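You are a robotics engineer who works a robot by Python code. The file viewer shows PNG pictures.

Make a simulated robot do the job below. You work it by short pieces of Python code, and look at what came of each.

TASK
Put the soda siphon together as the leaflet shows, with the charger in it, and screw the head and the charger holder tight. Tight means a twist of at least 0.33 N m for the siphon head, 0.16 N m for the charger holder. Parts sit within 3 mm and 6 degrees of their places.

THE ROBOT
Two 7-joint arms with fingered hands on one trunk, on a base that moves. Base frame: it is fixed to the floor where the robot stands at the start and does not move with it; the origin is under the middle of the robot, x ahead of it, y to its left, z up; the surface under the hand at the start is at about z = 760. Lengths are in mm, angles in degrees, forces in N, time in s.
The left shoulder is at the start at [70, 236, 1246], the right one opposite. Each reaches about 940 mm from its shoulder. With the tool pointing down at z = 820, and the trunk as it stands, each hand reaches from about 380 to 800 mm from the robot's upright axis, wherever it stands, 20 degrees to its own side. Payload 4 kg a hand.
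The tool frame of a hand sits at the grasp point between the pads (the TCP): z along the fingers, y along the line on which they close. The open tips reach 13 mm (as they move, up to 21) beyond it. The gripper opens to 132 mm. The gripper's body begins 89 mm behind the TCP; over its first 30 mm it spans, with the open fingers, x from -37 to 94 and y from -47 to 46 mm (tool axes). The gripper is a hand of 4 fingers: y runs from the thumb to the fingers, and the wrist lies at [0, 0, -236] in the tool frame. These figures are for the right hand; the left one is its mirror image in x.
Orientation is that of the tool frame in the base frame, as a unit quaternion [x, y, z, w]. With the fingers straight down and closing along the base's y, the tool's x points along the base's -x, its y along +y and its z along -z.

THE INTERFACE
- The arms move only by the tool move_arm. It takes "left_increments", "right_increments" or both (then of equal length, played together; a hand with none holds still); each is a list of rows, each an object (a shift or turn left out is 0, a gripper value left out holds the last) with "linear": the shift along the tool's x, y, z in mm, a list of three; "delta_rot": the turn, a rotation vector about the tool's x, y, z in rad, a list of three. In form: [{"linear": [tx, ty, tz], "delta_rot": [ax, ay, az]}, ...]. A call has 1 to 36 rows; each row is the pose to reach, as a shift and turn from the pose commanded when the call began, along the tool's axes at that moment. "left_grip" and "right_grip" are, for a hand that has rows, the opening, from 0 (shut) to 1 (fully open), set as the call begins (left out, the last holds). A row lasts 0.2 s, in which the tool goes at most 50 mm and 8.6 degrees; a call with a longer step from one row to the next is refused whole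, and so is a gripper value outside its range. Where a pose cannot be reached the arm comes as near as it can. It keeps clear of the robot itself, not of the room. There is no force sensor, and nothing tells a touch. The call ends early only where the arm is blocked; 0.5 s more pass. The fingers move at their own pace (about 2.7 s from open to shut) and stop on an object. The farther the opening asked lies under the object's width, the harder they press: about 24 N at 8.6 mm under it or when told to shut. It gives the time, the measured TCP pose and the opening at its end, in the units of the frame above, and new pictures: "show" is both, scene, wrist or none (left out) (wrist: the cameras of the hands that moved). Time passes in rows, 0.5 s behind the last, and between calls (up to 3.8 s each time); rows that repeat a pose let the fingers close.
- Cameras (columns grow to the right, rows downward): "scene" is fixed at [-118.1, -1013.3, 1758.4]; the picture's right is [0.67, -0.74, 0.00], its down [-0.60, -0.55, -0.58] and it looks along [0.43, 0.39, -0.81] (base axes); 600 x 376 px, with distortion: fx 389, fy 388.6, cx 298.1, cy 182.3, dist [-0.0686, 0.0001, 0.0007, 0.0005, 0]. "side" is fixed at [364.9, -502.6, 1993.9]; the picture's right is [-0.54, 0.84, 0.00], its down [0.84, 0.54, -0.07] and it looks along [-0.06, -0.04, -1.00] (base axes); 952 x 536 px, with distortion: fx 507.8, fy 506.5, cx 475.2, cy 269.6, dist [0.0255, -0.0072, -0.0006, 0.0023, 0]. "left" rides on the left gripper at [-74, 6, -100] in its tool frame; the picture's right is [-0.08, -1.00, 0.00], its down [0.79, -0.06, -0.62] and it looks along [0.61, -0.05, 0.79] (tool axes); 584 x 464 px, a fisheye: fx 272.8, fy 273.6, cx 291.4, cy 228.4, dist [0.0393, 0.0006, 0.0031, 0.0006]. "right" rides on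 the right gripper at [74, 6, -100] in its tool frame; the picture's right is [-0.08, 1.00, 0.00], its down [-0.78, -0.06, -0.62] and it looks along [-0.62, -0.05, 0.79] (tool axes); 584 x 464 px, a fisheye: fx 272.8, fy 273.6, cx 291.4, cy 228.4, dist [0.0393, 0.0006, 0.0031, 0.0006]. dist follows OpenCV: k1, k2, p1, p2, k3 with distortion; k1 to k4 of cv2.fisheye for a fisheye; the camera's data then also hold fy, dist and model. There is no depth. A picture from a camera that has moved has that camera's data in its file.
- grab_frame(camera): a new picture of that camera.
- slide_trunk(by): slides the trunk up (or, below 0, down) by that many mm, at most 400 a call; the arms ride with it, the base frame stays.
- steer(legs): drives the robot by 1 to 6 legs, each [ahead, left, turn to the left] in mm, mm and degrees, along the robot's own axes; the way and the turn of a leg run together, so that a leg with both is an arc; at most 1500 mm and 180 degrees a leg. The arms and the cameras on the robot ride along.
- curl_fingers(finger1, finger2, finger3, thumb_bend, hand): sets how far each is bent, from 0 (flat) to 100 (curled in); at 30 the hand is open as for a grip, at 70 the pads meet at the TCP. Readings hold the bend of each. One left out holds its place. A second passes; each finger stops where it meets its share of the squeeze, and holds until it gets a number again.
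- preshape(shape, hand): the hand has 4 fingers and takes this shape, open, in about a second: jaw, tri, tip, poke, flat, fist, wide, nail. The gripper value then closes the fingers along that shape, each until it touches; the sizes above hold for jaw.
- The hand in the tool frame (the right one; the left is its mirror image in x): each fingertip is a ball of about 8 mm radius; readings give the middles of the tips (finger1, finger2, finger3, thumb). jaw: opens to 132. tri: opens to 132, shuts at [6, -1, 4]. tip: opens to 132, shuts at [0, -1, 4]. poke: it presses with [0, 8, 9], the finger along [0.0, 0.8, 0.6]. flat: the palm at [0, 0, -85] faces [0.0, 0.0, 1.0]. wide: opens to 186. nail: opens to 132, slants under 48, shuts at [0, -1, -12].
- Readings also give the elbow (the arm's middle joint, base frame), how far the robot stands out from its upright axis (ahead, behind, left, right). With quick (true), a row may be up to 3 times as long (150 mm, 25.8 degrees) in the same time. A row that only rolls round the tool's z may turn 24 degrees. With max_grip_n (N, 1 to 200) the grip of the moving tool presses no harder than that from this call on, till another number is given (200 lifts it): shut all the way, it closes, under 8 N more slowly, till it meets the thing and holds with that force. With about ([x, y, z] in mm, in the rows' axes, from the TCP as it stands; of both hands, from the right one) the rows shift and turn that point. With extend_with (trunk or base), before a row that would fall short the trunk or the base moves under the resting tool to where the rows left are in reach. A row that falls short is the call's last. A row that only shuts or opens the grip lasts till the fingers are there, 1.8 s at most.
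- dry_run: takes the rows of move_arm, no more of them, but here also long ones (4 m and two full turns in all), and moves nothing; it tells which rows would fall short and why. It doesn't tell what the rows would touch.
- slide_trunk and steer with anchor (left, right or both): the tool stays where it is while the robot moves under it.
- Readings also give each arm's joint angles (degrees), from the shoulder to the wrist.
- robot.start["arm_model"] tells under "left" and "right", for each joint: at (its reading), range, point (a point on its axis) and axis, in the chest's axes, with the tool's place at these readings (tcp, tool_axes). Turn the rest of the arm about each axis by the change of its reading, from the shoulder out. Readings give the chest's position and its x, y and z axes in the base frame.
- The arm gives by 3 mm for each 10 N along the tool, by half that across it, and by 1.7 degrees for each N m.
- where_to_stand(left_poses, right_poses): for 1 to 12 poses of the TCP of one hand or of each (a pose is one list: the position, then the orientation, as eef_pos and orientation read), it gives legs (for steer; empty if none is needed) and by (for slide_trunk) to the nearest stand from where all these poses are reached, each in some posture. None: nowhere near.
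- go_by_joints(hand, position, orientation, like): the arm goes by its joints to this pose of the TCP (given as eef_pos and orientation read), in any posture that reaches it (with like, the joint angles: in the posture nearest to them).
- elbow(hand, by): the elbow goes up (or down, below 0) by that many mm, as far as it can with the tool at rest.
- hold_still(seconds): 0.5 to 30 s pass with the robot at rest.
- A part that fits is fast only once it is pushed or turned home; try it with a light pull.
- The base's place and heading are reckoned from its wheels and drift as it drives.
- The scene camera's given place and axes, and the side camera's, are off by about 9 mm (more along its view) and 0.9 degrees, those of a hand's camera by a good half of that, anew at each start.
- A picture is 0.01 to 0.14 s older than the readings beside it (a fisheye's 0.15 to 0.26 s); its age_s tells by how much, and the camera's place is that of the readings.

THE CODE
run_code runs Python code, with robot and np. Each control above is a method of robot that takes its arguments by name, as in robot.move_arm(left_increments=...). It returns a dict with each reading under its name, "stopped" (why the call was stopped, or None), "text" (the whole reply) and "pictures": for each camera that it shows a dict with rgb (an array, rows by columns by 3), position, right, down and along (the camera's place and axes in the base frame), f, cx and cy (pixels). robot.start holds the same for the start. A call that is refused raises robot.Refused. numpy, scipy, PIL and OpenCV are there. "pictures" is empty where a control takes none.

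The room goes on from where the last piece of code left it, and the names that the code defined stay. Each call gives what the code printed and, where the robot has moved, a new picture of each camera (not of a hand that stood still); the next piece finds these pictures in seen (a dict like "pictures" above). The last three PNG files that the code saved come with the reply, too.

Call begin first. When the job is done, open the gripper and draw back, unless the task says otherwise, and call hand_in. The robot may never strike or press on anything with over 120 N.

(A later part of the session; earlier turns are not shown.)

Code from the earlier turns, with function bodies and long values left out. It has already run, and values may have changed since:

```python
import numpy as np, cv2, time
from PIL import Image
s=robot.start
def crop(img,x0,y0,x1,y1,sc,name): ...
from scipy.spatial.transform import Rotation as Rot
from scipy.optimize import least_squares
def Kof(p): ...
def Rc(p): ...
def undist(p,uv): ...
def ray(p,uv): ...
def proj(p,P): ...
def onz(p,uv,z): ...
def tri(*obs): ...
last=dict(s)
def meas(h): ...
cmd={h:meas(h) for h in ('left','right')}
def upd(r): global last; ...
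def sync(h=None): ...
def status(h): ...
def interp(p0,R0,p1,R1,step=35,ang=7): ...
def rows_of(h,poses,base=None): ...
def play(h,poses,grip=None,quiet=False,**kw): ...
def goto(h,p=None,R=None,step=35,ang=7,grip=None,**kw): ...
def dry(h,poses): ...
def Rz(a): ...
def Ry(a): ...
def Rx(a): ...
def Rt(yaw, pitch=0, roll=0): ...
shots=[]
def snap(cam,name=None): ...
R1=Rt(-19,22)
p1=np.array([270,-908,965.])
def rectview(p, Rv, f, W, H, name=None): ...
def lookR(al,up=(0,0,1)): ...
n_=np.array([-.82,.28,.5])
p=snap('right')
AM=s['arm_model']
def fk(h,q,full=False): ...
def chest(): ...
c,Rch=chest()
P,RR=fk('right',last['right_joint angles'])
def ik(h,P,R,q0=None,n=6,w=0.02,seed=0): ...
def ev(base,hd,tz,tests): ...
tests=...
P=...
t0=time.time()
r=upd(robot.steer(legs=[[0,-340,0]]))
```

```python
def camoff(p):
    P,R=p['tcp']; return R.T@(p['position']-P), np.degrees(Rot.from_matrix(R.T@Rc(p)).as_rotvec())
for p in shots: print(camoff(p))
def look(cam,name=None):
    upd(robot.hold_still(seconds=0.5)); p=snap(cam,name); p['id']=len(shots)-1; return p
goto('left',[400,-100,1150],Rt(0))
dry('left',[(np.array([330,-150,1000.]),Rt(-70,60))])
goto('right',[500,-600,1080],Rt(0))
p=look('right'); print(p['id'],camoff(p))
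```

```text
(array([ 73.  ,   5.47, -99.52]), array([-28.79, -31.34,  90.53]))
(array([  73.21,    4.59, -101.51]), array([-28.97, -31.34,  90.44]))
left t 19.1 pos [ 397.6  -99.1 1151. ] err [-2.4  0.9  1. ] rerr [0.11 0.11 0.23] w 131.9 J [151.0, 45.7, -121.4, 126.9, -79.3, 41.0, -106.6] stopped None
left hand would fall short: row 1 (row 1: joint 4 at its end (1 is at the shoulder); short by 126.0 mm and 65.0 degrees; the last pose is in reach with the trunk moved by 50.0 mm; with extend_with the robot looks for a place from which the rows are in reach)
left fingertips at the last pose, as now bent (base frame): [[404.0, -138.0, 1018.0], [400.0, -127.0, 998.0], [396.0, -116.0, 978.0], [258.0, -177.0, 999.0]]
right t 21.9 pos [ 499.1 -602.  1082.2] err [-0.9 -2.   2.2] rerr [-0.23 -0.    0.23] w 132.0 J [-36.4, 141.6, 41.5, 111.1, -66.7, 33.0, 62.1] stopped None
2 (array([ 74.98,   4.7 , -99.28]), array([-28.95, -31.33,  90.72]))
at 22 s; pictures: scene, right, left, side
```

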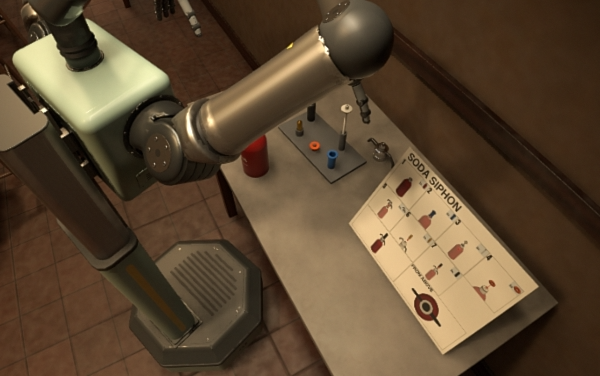

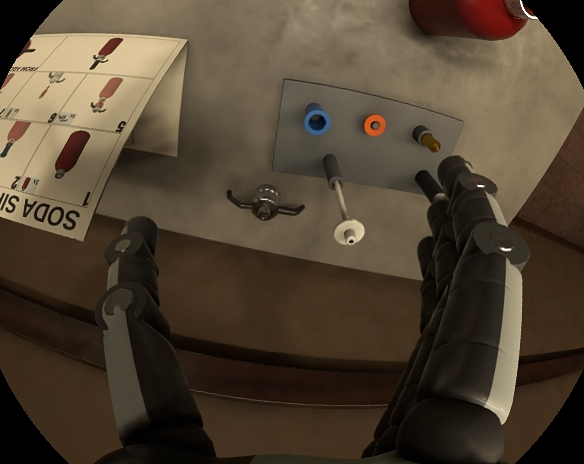

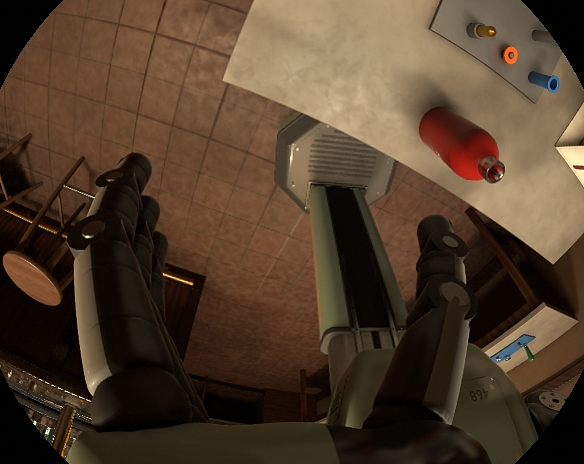

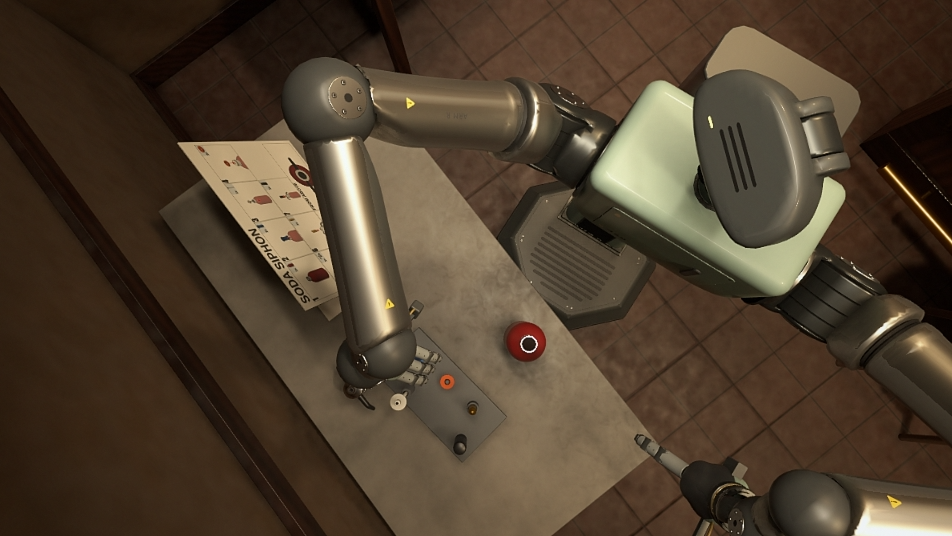

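```python
r=upd(robot.slide_trunk(by=150)); sync(); print(last['chest position'],last['trunk travel left (down, up)'])
goto('right',[480,-560,1060],Rt(0))
r=upd(robot.preshape(shape='wide',hand='right'))
calR=[]
def mosaic(ps,name,cols=3):
    ims=[p['rgb'] if isinstance(p,dict) else p for p in ps]
    while len(ims)%cols: ims.append(np.zeros_like(ims[0]))
    Image.fromarray(np.vstack([np.hstack(ims[i:i+cols]) for i in range(0,len(ims),cols)])).save(name)
for P,R in [([480,-560,1060],Rt(0)),([480,-560,1040],Rt(40,-10)),([520,-600,1040],Rt(80,-10)),([430,-480,1050],Rt(-10,-15)),([500,-420,1050],Rt(-50,-10))]:
    goto('right',P,R); p=look('right'); calR.append(p); print(p['id'],camoff(p))
mosaic(calR,'a.png')
```

```text
[3.8, -332.9, 1396.6] [-875.0, 65.0]
right t 26.5 pos [ 481.1 -559.  1063.2] err [1.1 1.  3.2] rerr [-0.11 -0.    0.11] w 132.0 J [-58.8, 143.6, 43.3, 115.8, -55.8, 11.1, 72.7] stopped None
right t 27.8 pos [ 481.1 -559.2 1063.7] err [1.1 0.8 3.7] rerr [-0.   -0.11  0.11] w 184.8 J [-58.7, 143.5, 43.3, 115.8, -55.8, 11.1, 72.6] stopped None
3 (array([  74.19,    5.35, -101.05]), array([-28.84, -31.21,  90.62]))
right t 29.8 pos [ 478.6 -560.4 1046.6] err [-1.4 -0.4  6.6] rerr [  1.63  -2.61 -10.02] w 185.3 J [-66.2, 146.2, 49.2, 108.7, -64.2, 14.6, 39.9] stopped None
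4 (array([  75.37,    7.45, -100.74]), array([-28.82, -31.32,  90.68]))
right t 31.9 pos [ 511.  -606.8 1046.7] err [-9.  -6.8  6.7] rerr [ 1.45 -2.45 -9.99] w 185.3 J [-63.3, 146.4, 43.1, 106.3, -62.4, 10.5, -3.5] stopped None
5 (array([  74.45,    6.14, -100.03]), array([-28.87, -31.05,  90.53]))
right t 33.3 pos [ 497.5 -582.  1050.3] err [  67.5 -102.     0.3] rerr [ 1.92 -6.75 62.37] w 185.3 J [-66.5, 146.5, 49.2, 105.8, -67.1, 13.1, 14.4] stopped None
6 (array([ 74.98,   6.65, -99.88]), array([-28.84, -31.4 ,  90.63]))
right t 34.4 pos [ 492.8 -567.6 1053. ] err [  -7.2 -147.6    3. ] rerr [-0.14 -3.27 95.5 ] w 185.3 J [-67.0, 146.1, 50.9, 106.5, -66.8, 13.8, 22.2] stopped None
7 (array([  73.33,    5.52, -100.25]), array([-28.92, -31.27,  90.48]))
at 35 s; pictures: scene, right, left, side, a.png
```

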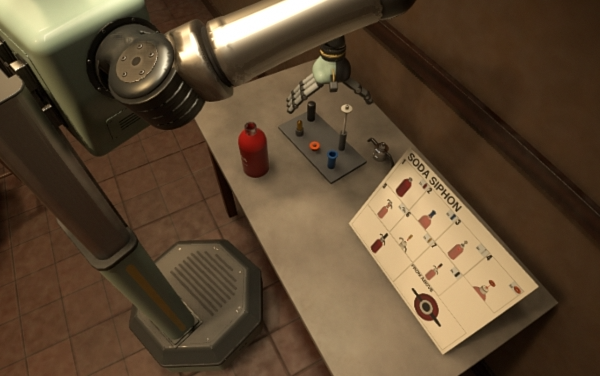

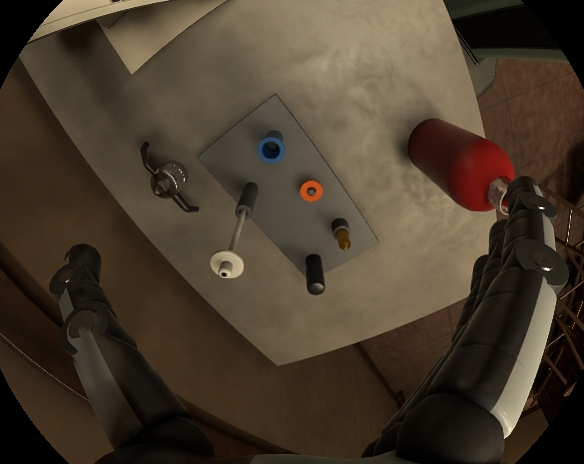

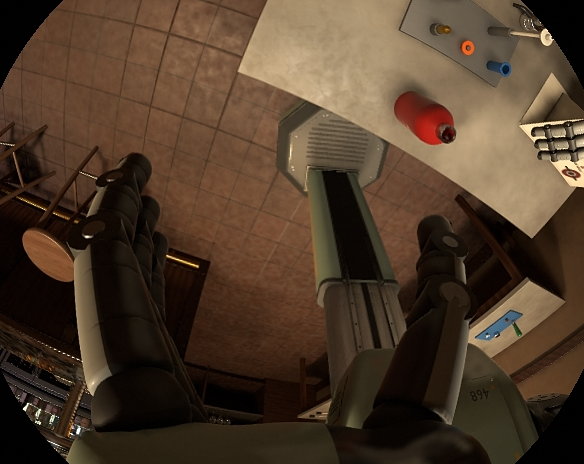

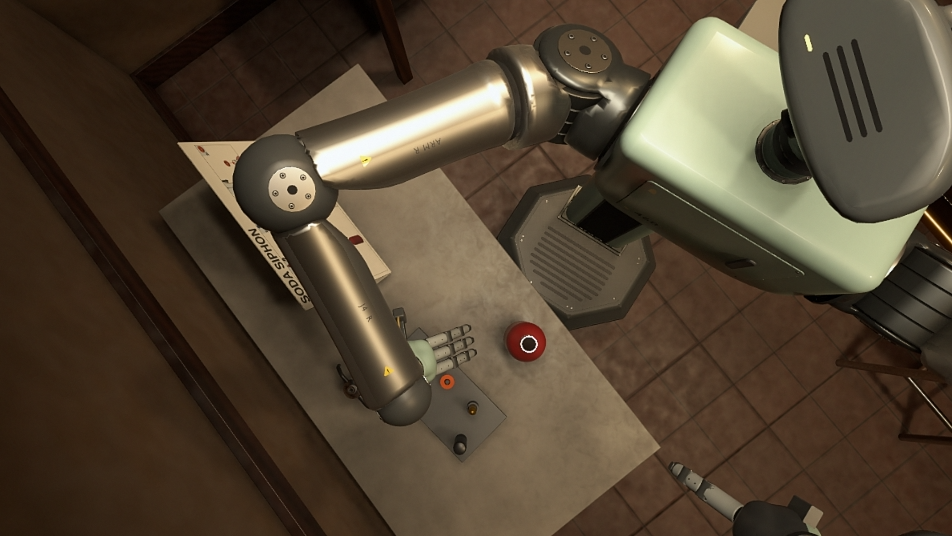

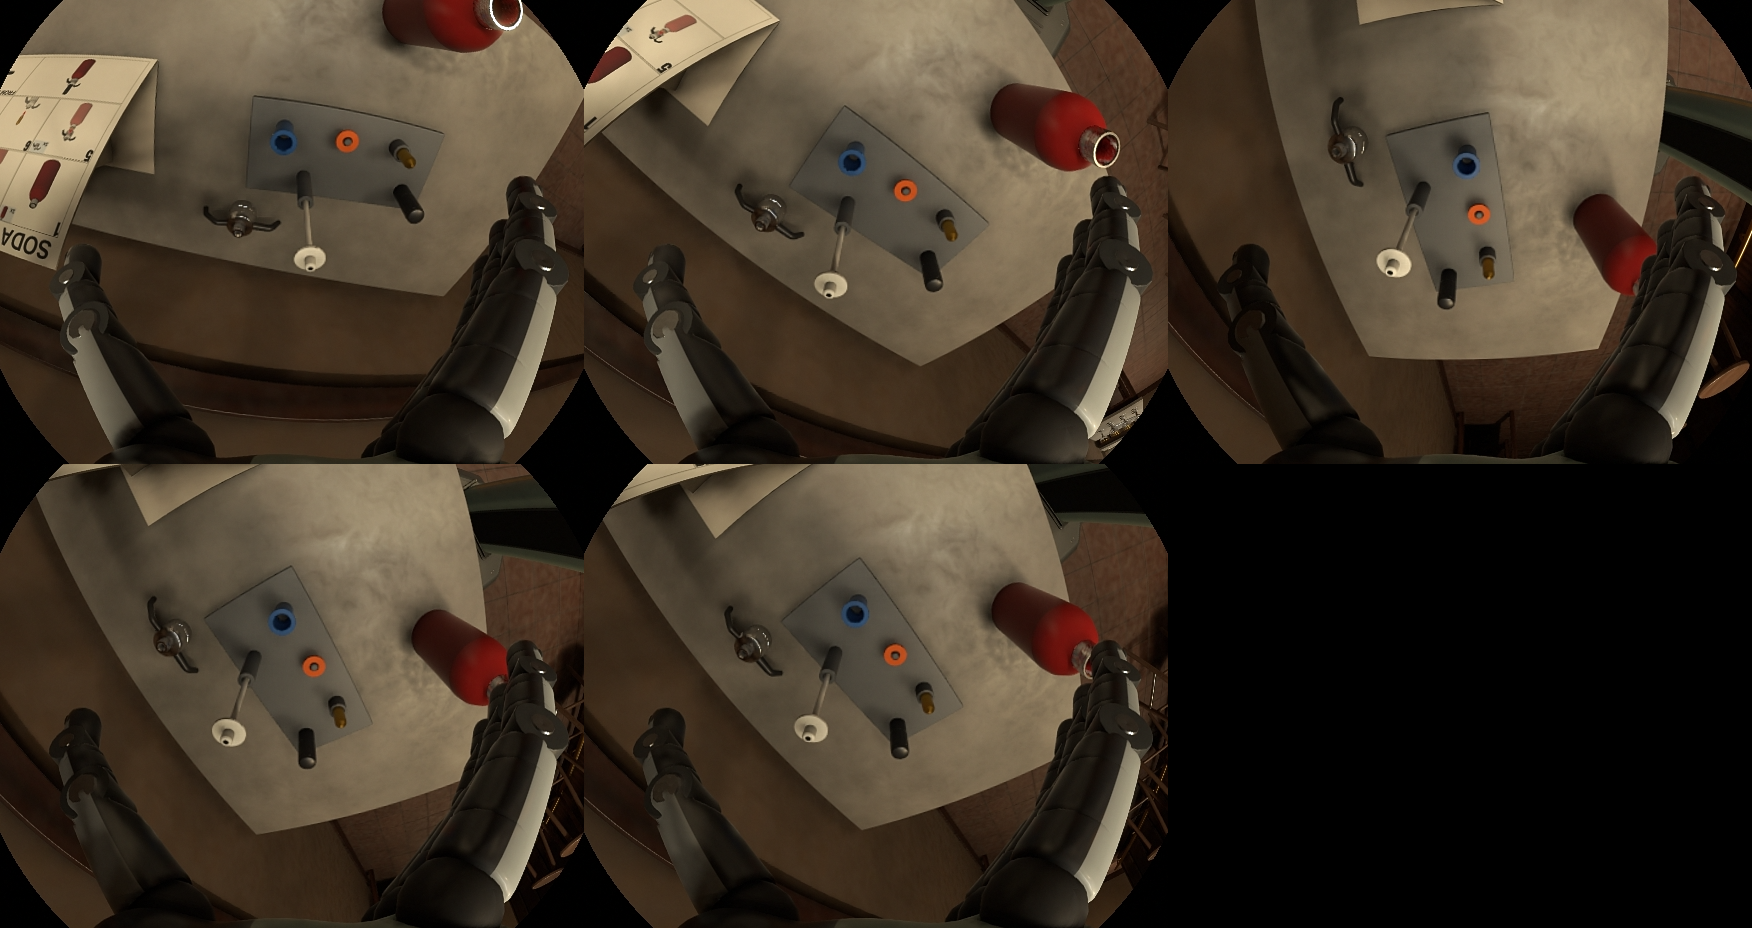

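```python
sync()
class Short(Exception): pass
def play(h,poses,grip=None,quiet=False,check=True,tol=(8,3),**kw):
    r=None
    for i in range(0,len(poses),36):
        ch=poses[i:i+36]; a={h+'_increments':rows_of(h,ch)}
        if check:
            d=robot.dry_run(**a)
            if 'every row is in reach' not in d['text']: raise Short(d['text'])
        if grip is not None: a[h+'_grip']=float(grip)
        r=upd(robot.move_arm(**a,**kw))
        cmd[h]=ch[-1]
        p,R=meas(h); e=np.linalg.norm(p-cmd[h][0]); er=np.degrees(Rot.from_matrix(R@cmd[h][1].T).magnitude())
        if r['stopped'] or e>tol[0] or er>tol[1] or 'short' in r['text']:
            status(h); sync(h); raise Short(r['text'])
    if not quiet: status(h)
    return r
def ikw(h,P,R,q0=None,n=3):
    c,Rch=chest(); q,e,mg=ik(h,Rch.T@(np.array(P,float)-c),Rch.T@R,q0,n); el=c+Rch@fk(h,q,True)[2][3]
    return np.round(q,1),round(e,1),round(mg),np.round(el)
for P in ([490,-570,1080],[368,-380,970],[368,-380,1150],[560,-470,800],[660,-650,830]):
    print(P,ikw('right',P,Rt(0),[90,20,-100,100,-50,0,50],1))
```

```text
[490, -570, 1080] (array([ 113.9,   43.2, -123.4,  112.5,  -68.2,    9.7,   66.4]), np.float64(0.0), 16, array([ 329., -784., 1491.]))
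[368, -380, 970] (array([  95.8,   14.3, -119.3,  119.2,  -62.6,   -8.1,  101.7]), np.float64(0.0), 21, array([ 417., -624., 1416.]))
[368, -380, 1150] (array([ 124.3,   18.1, -111.9,  129.4,  -61.4,   18.6,  110.1]), np.float64(0.0), 15, array([ 361., -644., 1578.]))
[560, -470, 800] (array([  65.3,   17.5, -101. ,   59.1,  -62. ,  -10.9,   41.4]), np.float64(0.0), 22, array([ 380., -640., 1249.]))
[660, -650, 830] (array([  72.3,   12.7, -131.6,   23.8,  -50.6,   30.3,   29.2]), np.float64(0.0), 15, array([ 395., -619., 1272.]))
at 35 s; pictures: none, as the robot has not moved
```

```python
goto('right',cmd['right'][0]+[10,0,90])
def gbj(h,P,R,like):
    r=upd(robot.go_by_joints(hand=h,position=[float(x) for x in P],orientation=[float(x) for x in Rot.from_matrix(R).as_quat()],like=[float(x) for x in like]))
    cmd[h]=(np.array(P,float),R); status(h); return r
q=ikw('right',[500,-570,1140],Rt(0),[90,20,-100,100,-50,0,50],1); print(q)
r=gbj('right',[500,-570,1140],Rt(0),q[0]); print(r['text'])
```

```text
right t 35.9 pos [ 501.3 -567.  1142. ] err [-1.6  0.9 -1.1] rerr [0. 0. 0.] w 185.3 J [-56.6, 146.2, 52.4, 106.4, -72.5, 23.8, 20.0] stopped None
(array([ 123.5,   41.4, -125.9,  111.7,  -69.4,   18.3,   66.1]), np.float64(0.0), 15, array([ 315., -775., 1535.]))
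right t 43.7 pos [ 500.6 -570.5 1139.8] err [ 0.6 -0.5 -0.2] rerr [-0.23  0.11  0.34] w 185.3 J [121.2, 42.3, -121.8, 111.7, -72.9, 17.3, 65.6] stopped None
clock: 43.7
left_eef_pos: [397.5, -97.8, 1301.1]
left_orientation: [-0.002, 1.0, 0.001, 0.0]
left_width: 131.9
left_shape: jaw
left_bend: [30.0, 30.0, 30.0, 30.0]
left_fingertips: [[-23.7, 73.5, 4.8], [0.3, 74.0, 4.9], [23.2, 73.9, 4.5], [-0.1, -75.7, 4.1]]
left_joint angles: [151.7, 45.6, -122.1, 127.1, -78.7, 41.2, -106.5]
left_elbow: [206.4, 132.9, 1616.0]
right_eef_pos: [500.6, -570.5, 1139.8]
right_orientation: [-0.003, 1.0, -0.002, -0.001]
right_width: 185.3
right_shape: wide
right_bend: [2.0, 2.0, 2.0, 0.0]
right_fingertips: [[22.7, 102.1, -12.9], [0.5, 101.8, -12.5], [-23.0, 102.2, -12.7], [0.3, -102.2, -15.8]]
right_joint angles: [121.2, 42.3, -121.8, 111.7, -72.9, 17.3, 65.6]
right_elbow: [315.0, -782.4, 1523.2]
trunk travel left (down, up): [-875.0, 65.0]
robot x, y, heading: [-1.8, -332.3, 0.2]
stands out: [551.0, 288.0, 545.0, 530.0]
chest position: [3.6, -332.6, 1395.2]
chest axes: [[1.0, 0.0046, -0.0031], [-0.0046, 1.0, 0.0], [0.0031, 0.0, 1.0]]
at 44 s; pictures: scene, right, side
```

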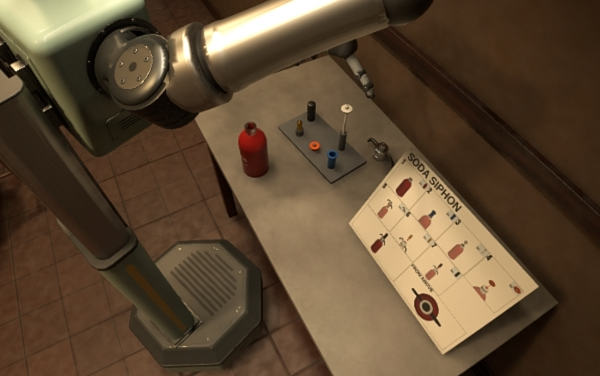

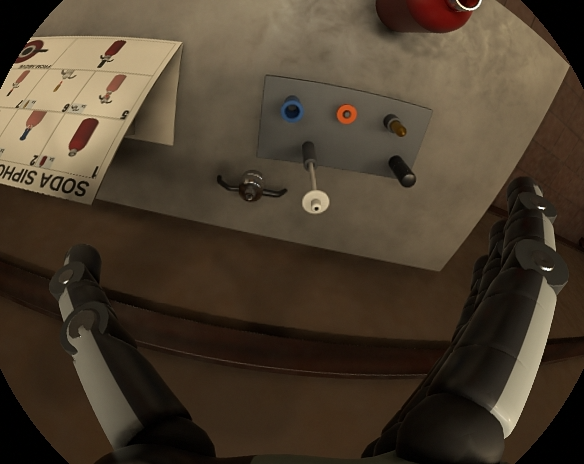

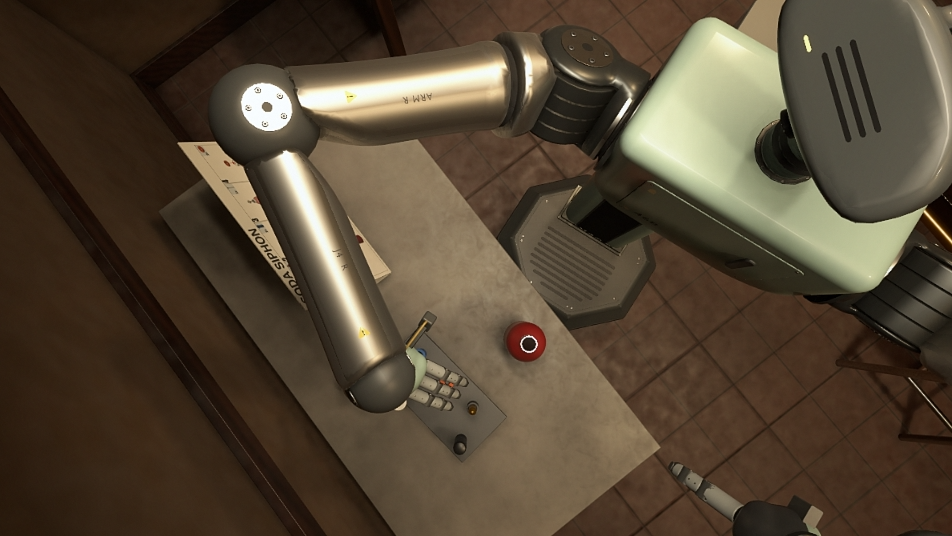

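```python
new=[]
for P,R in [([460,-480,1040],Rt(0,-10)),([540,-420,1040],Rt(-50,-10)),([590,-390,1040],Rt(-90,-15)),([440,-500,1030],Rt(-10,15)),([390,-420,1060],Rt(0,-15)),([410,-520,1040],Rt(60,0)),([600,-530,1050],Rt(120,-10)),([520,-430,1050],Rt(170,0)),([620,-450,1050],Rt(200,-10))]:
    try:
        goto('right',P,R); p=look('right'); calR.append(p); new.append(p); print(p['id'],camoff(p))
    except Short as e: print('SHORT',P,str(e)[:300])
mosaic(new,'a.png')
```

```text
right t 45.8 pos [ 462.2 -478.4 1039.3] err [ 2.2  1.6 -0.7] rerr [0.13 0.21 0.22] w 185.3 J [106.0, 28.1, -120.5, 105.9, -66.9, 17.2, 75.2] stopped None
8 (array([ 74.45,   6.37, -99.26]), array([-29.02, -31.33,  90.56]))
right t 48.5 pos [ 539.6 -418.5 1039.6] err [-0.4  1.5 -0.4] rerr [ 0.09  0.47 -0.22] w 185.3 J [99.6, 22.9, -112.9, 88.8, -66.5, 18.4, 117.3] stopped None
9 (array([  73.34,    5.53, -101.07]), array([-29.03, -31.34,  90.63]))
right t 51.4 pos [ 590.6 -389.  1040.8] err [0.6 1.  0.8] rerr [0.03 0.06 0.17] w 185.3 J [93.9, 24.0, -104.7, 83.2, -63.9, 12.5, 151.5] stopped None
10 (array([ 73.35,   4.82, -99.28]), array([-28.83, -31.1 ,  90.51]))
right t 55.0 pos [ 439.1 -500.6 1029.4] err [-0.9 -0.6 -0.6] rerr [ 0.29  0.1  -0.03] w 185.3 J [106.2, 34.7, -120.5, 131.1, -68.4, -18.2, 102.9] stopped None
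11 (array([  74.73,    5.59, -100.62]), array([-29.  , -31.31,  90.49]))
right t 57.7 pos [ 391.5 -420.  1060.5] err [1.5 0.  0.5] rerr [-0.04  0.06 -0.34] w 185.3 J [104.9, 23.8, -113.7, 114.0, -68.9, 20.3, 88.9] stopped None
12 (array([ 72.77,   5.06, -99.1 ]), array([-29.05, -31.24,  90.7 ]))
right t 60.6 pos [ 411.2 -520.3 1039.9] err [ 1.2 -0.3 -0.1] rerr [-0.17  0.3   0.  ] w 185.3 J [111.7, 38.4, -125.8, 127.2, -62.8, 0.9, 24.0] stopped None
13 (array([ 74.04,   6.84, -98.53]), array([-28.8 , -31.36,  90.62]))
right t 63.9 pos [ 600.8 -529.8 1049.6] err [ 0.8  0.2 -0.4] rerr [ 0.06 -0.23  0.15] w 185.3 J [109.1, 21.2, -128.4, 88.9, -64.9, 9.9, -54.5] stopped None
14 (array([ 73.72,   5.52, -99.06]), array([-28.93, -31.2 ,  90.59]))
right t 66.5 pos [ 520.5 -429.6 1049.5] err [ 0.5  0.4 -0.5] rerr [-0.01 -0.11  0.13] w 185.3 J [111.5, 18.0, -126.2, 101.4, -57.5, 14.2, -88.8] stopped None
15 (array([ 73.75,   5.41, -99.95]), array([-28.8 , -31.24,  90.6 ]))
right t 68.5 pos [ 619.9 -450.  1049.6] err [-0.1  0.  -0.4] rerr [-0.12 -0.04 -0.01] w 185.3 J [109.4, 19.7, -128.3, 89.6, -52.0, 10.7, -129.2] stopped None
16 (array([  72.92,    6.55, -101.88]), array([-29.  , -31.14,  90.66]))
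at 69 s; pictures: scene, right, side, a.png
```

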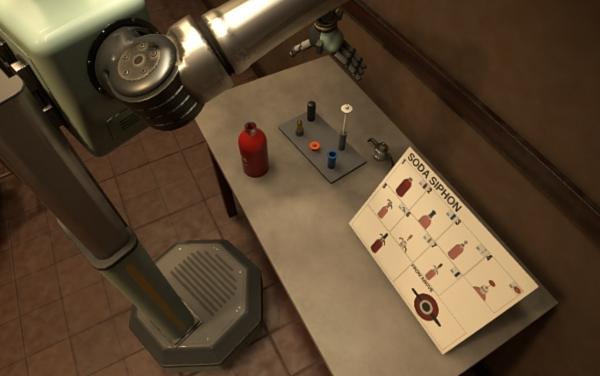

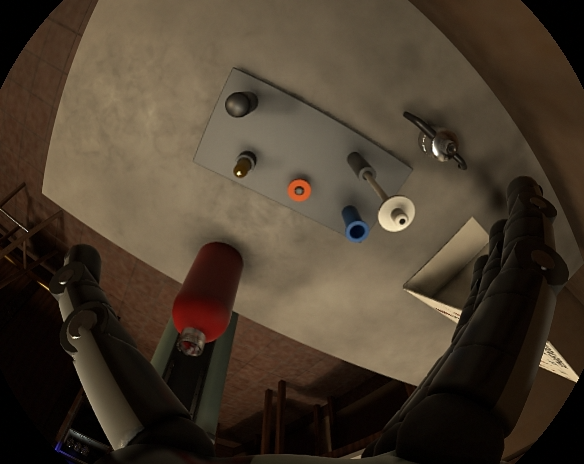

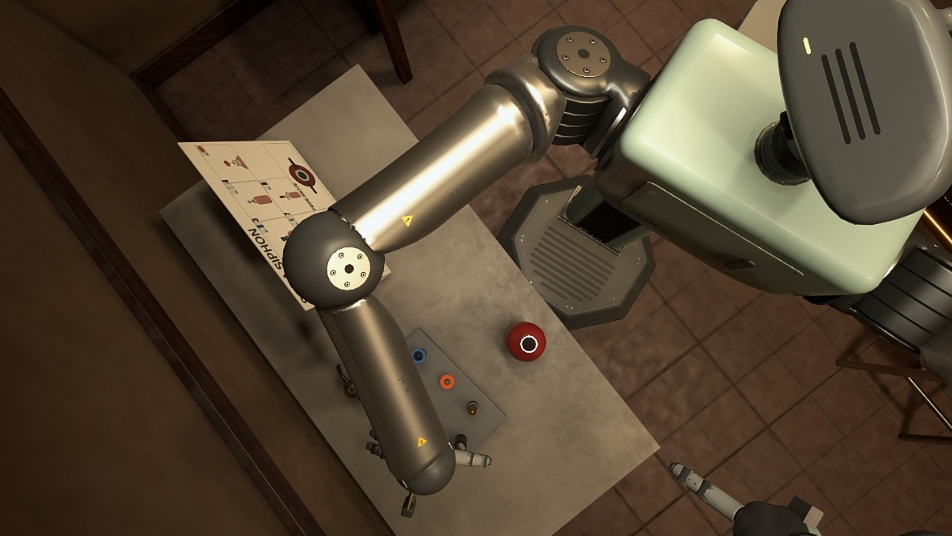

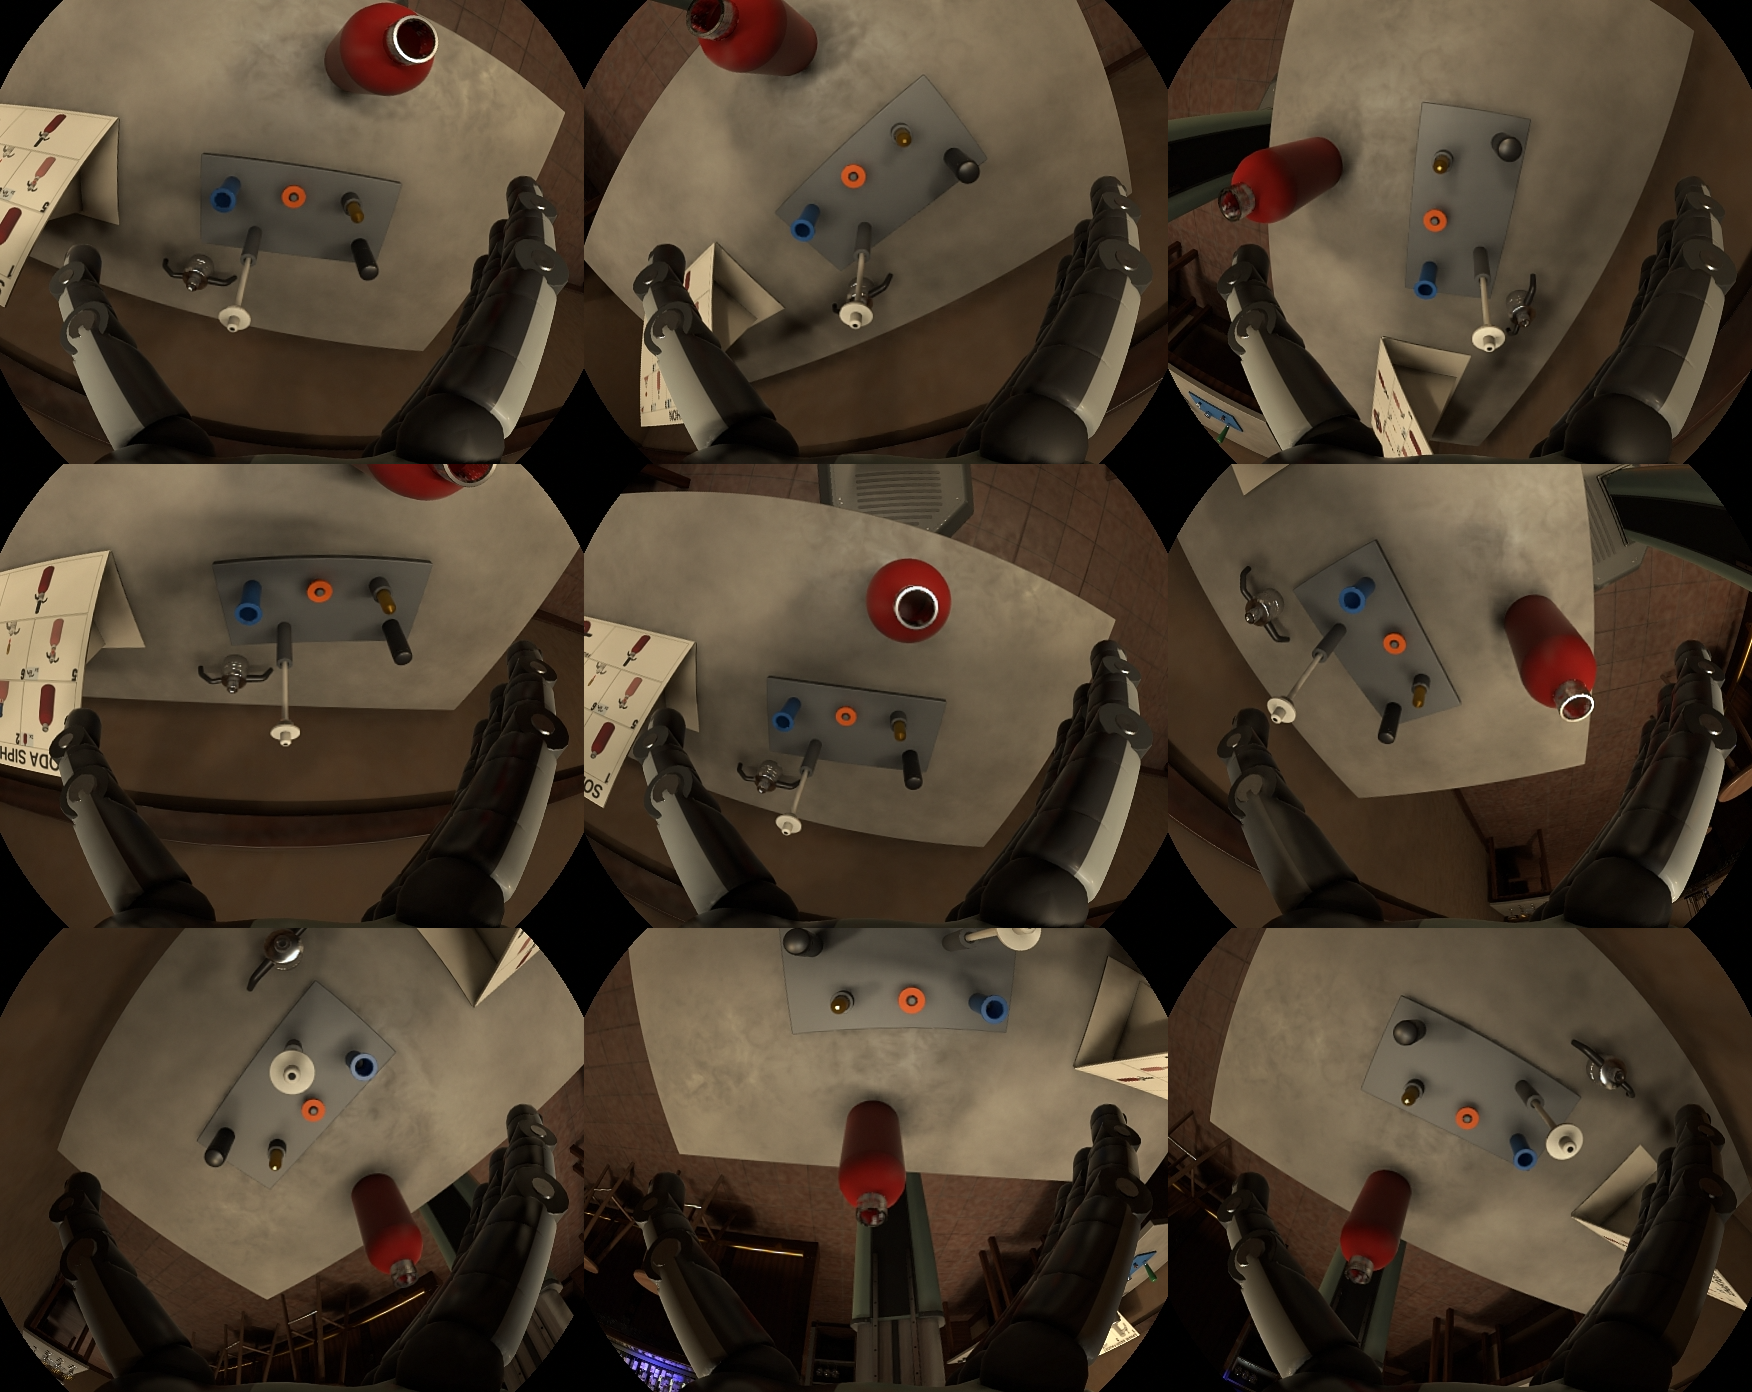

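```python
goto('right',[560,-560,1090],Rt(90))
goto('right',[520,-620,1100],Rt(0))
for P,R in [([430,-150,1080],Rt(-60,70)),([368,-380,850],Rt(-70,85)),([368,-250,950],Rt(-90,100)),([300,-280,950],Rt(-55,100))]:
    print(P,ikw('left',P,R,[10,40,-60,90,-20,30,100],1))
q=ikw('left',[430,-130,1100],Rt(-60,70),[10,40,-60,90,-20,30,100],1)
r=gbj('left',[430,-130,1100],Rt(-60,70),q[0])
```

```text
right t 73.0 pos [ 560.7 -559.6 1090.4] err [0.7 0.4 0.4] rerr [-0.08 -0.24  0.16] w 185.3 J [109.8, 36.4, -117.9, 96.3, -72.4, 13.6, -31.6] stopped None
right t 76.1 pos [ 518.9 -619.8 1099.7] err [-1.1  0.2 -0.3] rerr [0.   0.   0.11] w 185.3 J [114.0, 47.6, -120.2, 105.5, -74.3, 12.1, 55.4] stopped None
[430, -150, 1080] (array([  5. ,  86.7, -47.5, 128.1,   1.8,  14.3, 143.1]), np.float64(0.0), 16, array([  95.,  251., 1351.]))
[368, -380, 850] (array([ -2.4,  27.6, -46.3,  82.5, -23.6,  28.5,  94.2]), np.float64(0.0), 51, array([  79.,   45., 1073.]))
[368, -250, 950] (array([ 15.3,  44.5, -56. ,  79.1, -40.3,  63. ,  96.3]), np.float64(0.0), 44, array([ 158.,  130., 1140.]))
[300, -280, 950] (array([-16.3,  46.3, -57.9, 101.6,  19.3,  43.1, 108.8]), np.float64(0.0), 42, array([  14.,  137., 1138.]))
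left t 82.4 pos [ 429.3 -130.6 1099.9] err [-0.7 -0.6 -0.1] rerr [ 0.04 -0.01  0.13] w 131.9 J [36.5, 91.4, -78.9, 128.2, 4.2, 17.9, 145.5] stopped None
at 82 s; pictures: scene, right, left, side
```

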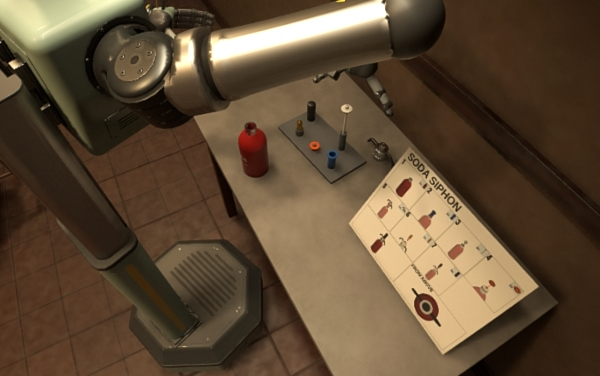

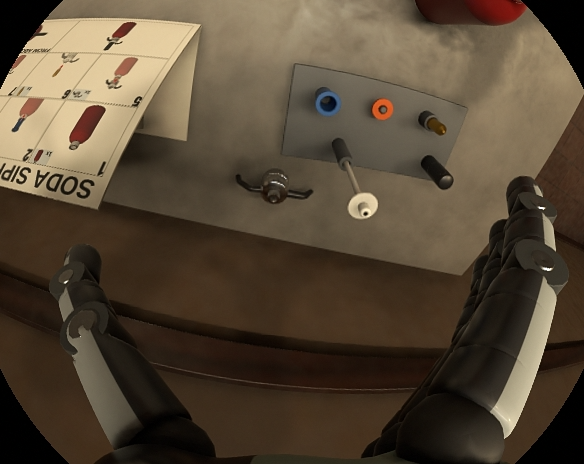

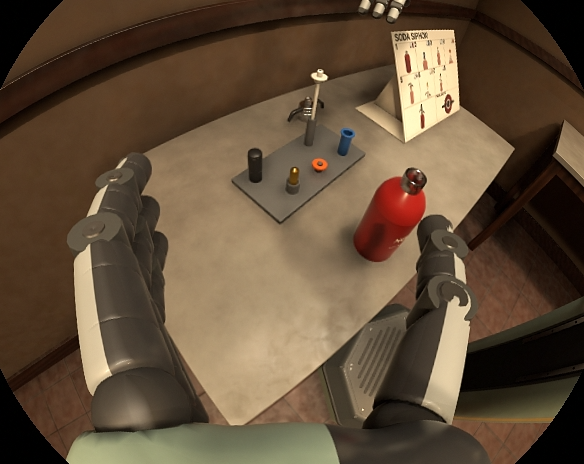

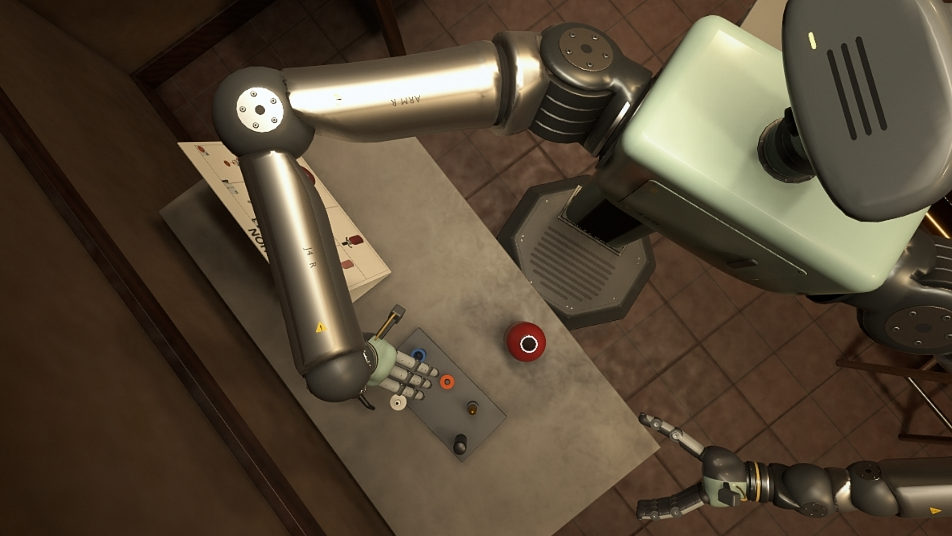

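```python
calR.append(look('right'))
r=upd(robot.preshape(shape='wide',hand='left'))
calL=[look('left')]
for P,R in [([450,-200,1000],Rt(-70,80)),([560,-260,930],Rt(-80,85)),([590,-240,860],Rt(-90,90)),([540,-280,1000],Rt(-55,60,-20)),([500,-230,980],Rt(-110,85,-30)),([380,-220,980],Rt(-90,95)),([380,-200,980],Rt(-65,95,20))]:
    try:
        goto('left',P,R); p=look('left'); calL.append(p); print(p['id'],camoff(p))
    except Short as e: print('SHORT',P,str(e)[:300])
mosaic(calL,'a.png')
```

```text
left t 86.3 pos [ 452.1 -199.  1001.9] err [2.1 1.  1.9] rerr [0.19 0.06 0.18] w 184.3 J [32.0, 67.4, -81.2, 105.2, 6.0, 31.8, 135.2] stopped None
19 (array([ -72.56,    4.98, -101.59]), array([-28.74,  31.19, -90.61]))
left t 88.5 pos [ 560.4 -260.8  933. ] err [ 0.4 -0.8  3. ] rerr [-0.11  0.06  0.17] w 184.3 J [42.2, 38.2, -84.0, 63.3, -2.5, 54.6, 133.7] stopped None
20 (array([ -73.57,    6.29, -102.  ]), array([-28.88,  31.23, -90.55]))
SHORT [590, -240, 860] left hand would fall short: row 2, 3 (row 2: the arm is stretched; short by 4.0 mm and 0.0 degrees; the last pose is in reach with the trunk moved by -150.0 mm; with extend_with the robot looks for a place from which the rows are in reach)
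left fingertips at the last pose, as now bent (base frame): 
left t 90.8 pos [ 540.7 -279.8  999.3] err [ 0.7  0.2 -0.7] rerr [0.05 0.33 0.25] w 184.3 J [41.2, 54.2, -75.1, 111.8, -12.6, -11.9, 167.0] stopped None
21 (array([ -72.65,    5.62, -101.2 ]), array([-28.91,  31.19, -90.77]))
left t 93.7 pos [ 498.6 -230.5  981.1] err [-1.4 -0.5  1.1] rerr [0.25 0.15 0.12] w 184.3 J [62.3, 32.8, -104.3, 53.4, -33.1, 82.2, 139.6] stopped None
22 (array([ -73.29,    5.72, -100.67]), array([-28.94,  31.23, -90.55]))
left t 95.9 pos [ 381.7 -219.3  981.4] err [1.7 0.7 1.4] rerr [-0.27  0.    0.11] w 184.3 J [28.6, 56.8, -79.9, 89.0, -5.3, 62.3, 122.6] stopped None
23 (array([ -73.86,    5.53, -100.83]), array([-28.92,  31.27, -90.7 ]))
left t 98.4 pos [ 378.3 -201.4  979. ] err [-1.7 -1.4 -1. ] rerr [0.02 0.14 0.26] w 184.3 J [7.1, 61.6, -71.3, 100.1, 23.0, 45.0, 109.7] stopped None
24 (array([ -73.81,    8.34, -100.92]), array([-28.92,  31.36, -90.64]))
at 99 s; pictures: scene, left, side, a.png
```

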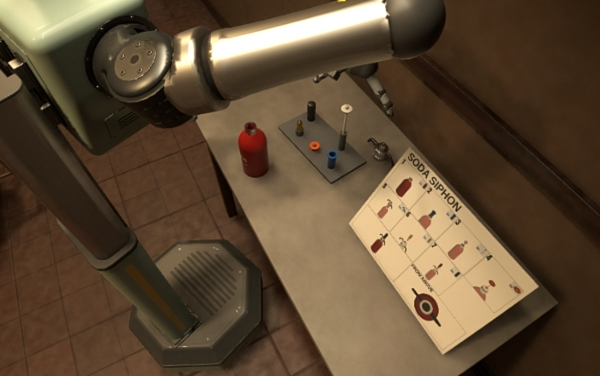

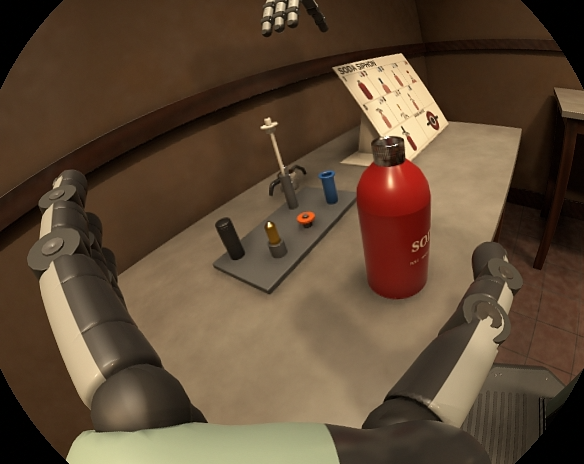

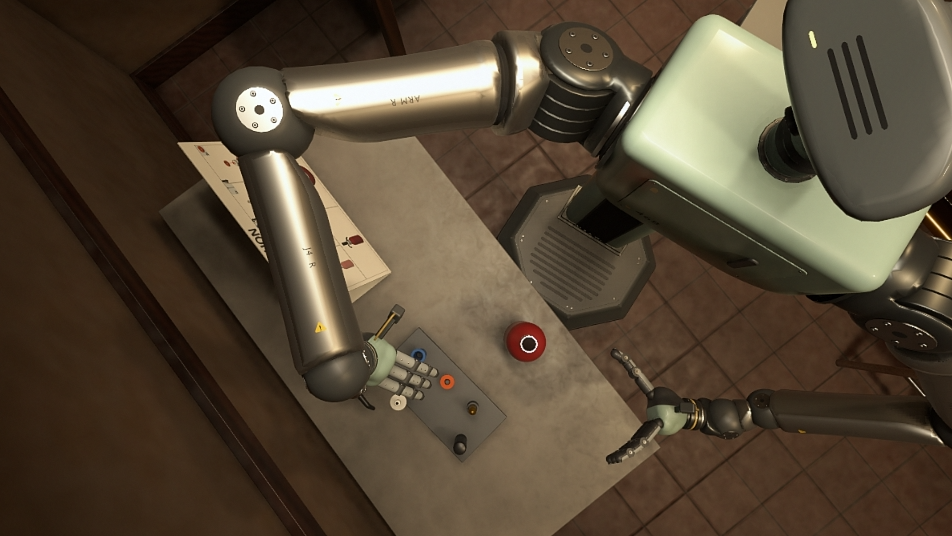

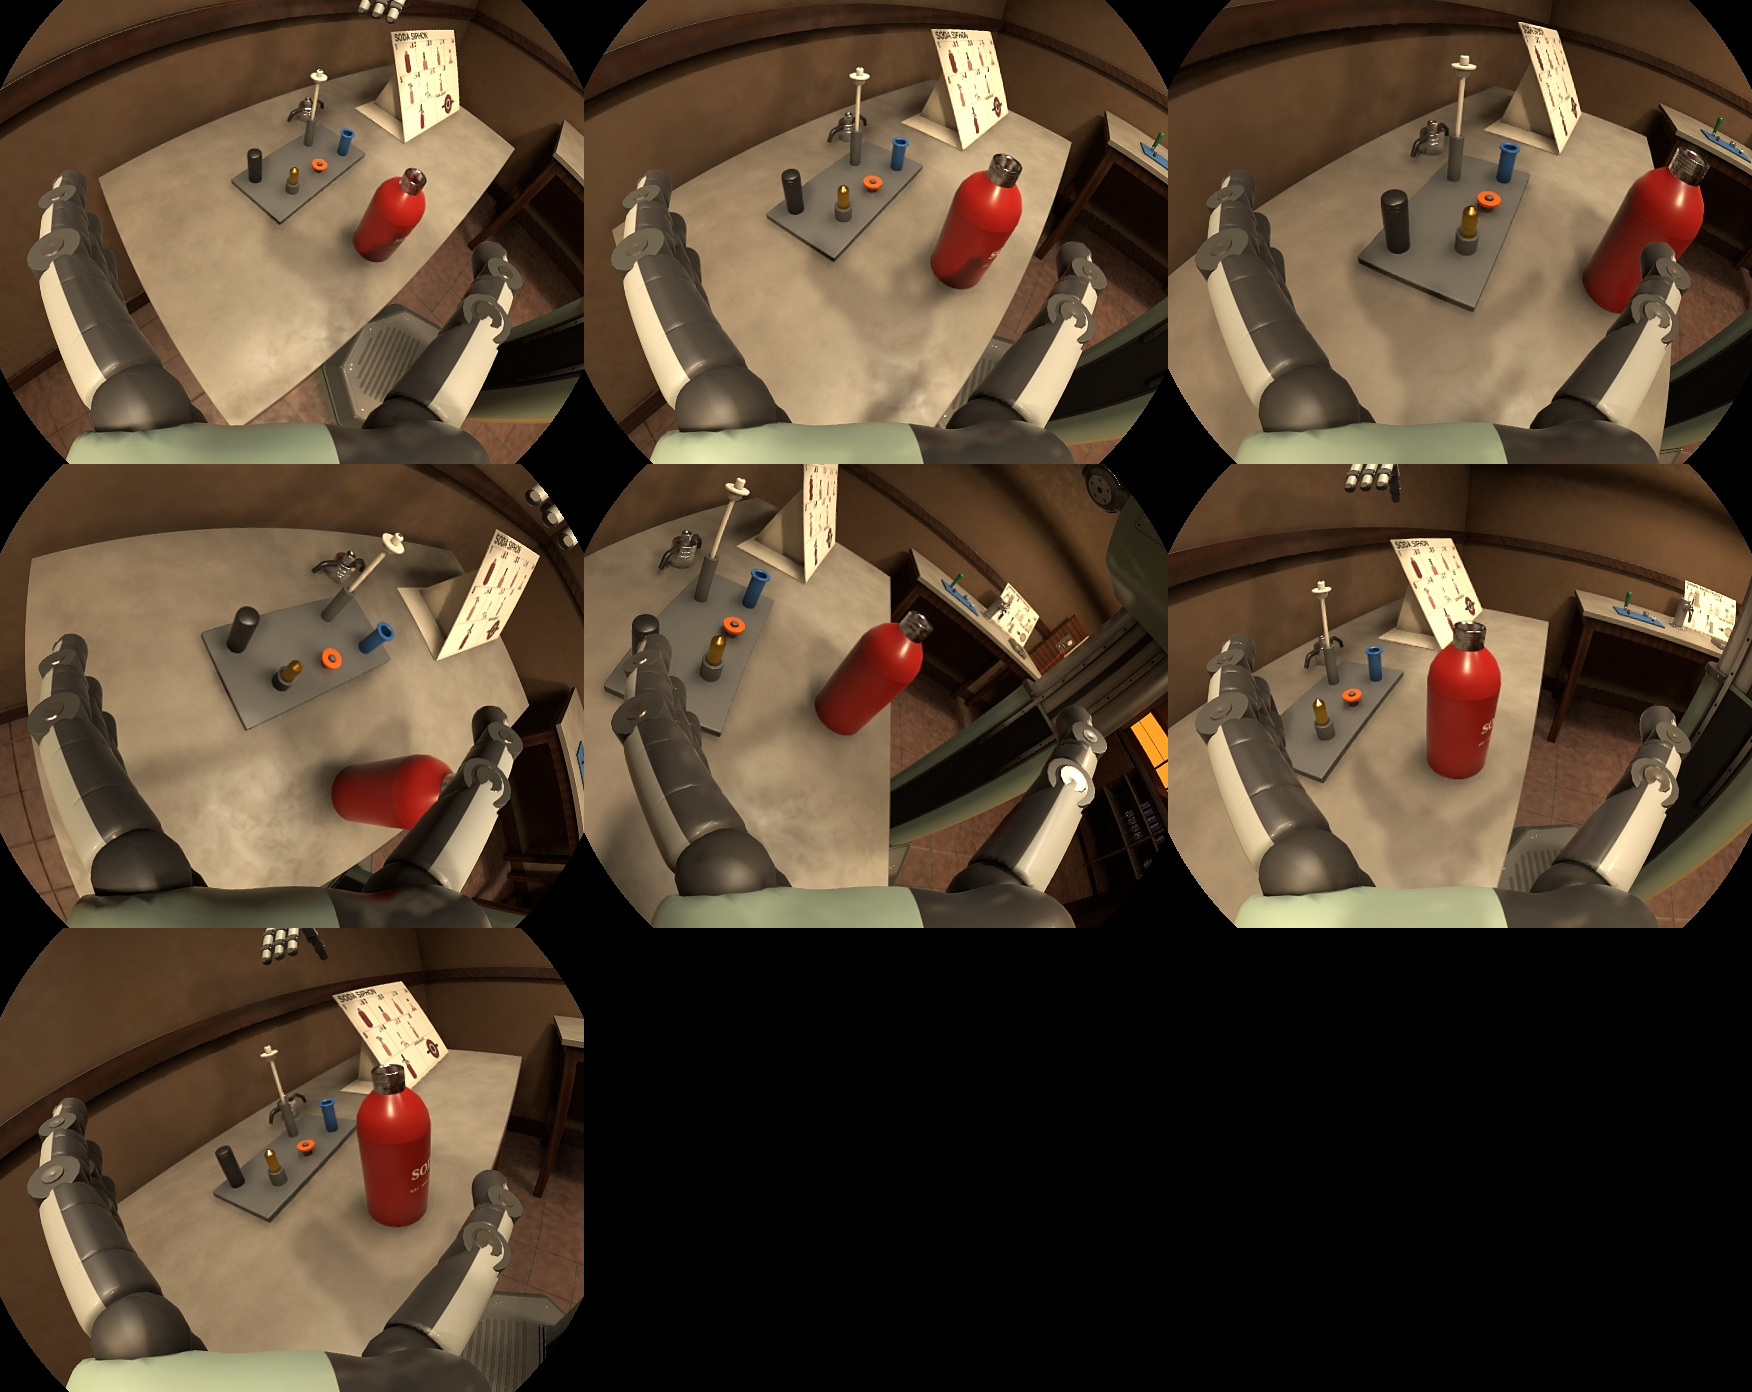

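```python
def zoom(p,P,half,px=600,name=None,up=(0,0,1)):
    d=np.array(P,float)-p['position']; L=np.linalg.norm(d)
    return rectview(p,lookR(d,up),px/2/half*L,px,px,name)
p=calL[2]
ims=[zoom(p,(575,-385,790),50),zoom(p,(657,-365,790),60),zoom(p,(560,-470,770),40),zoom(p,(536,-561,790),50),zoom(p,(616,-538,860),120),zoom(p,(678,-650,790),80)]
mosaic(ims,'a.png')
```

```text
at 99 s; pictures: a.png
```

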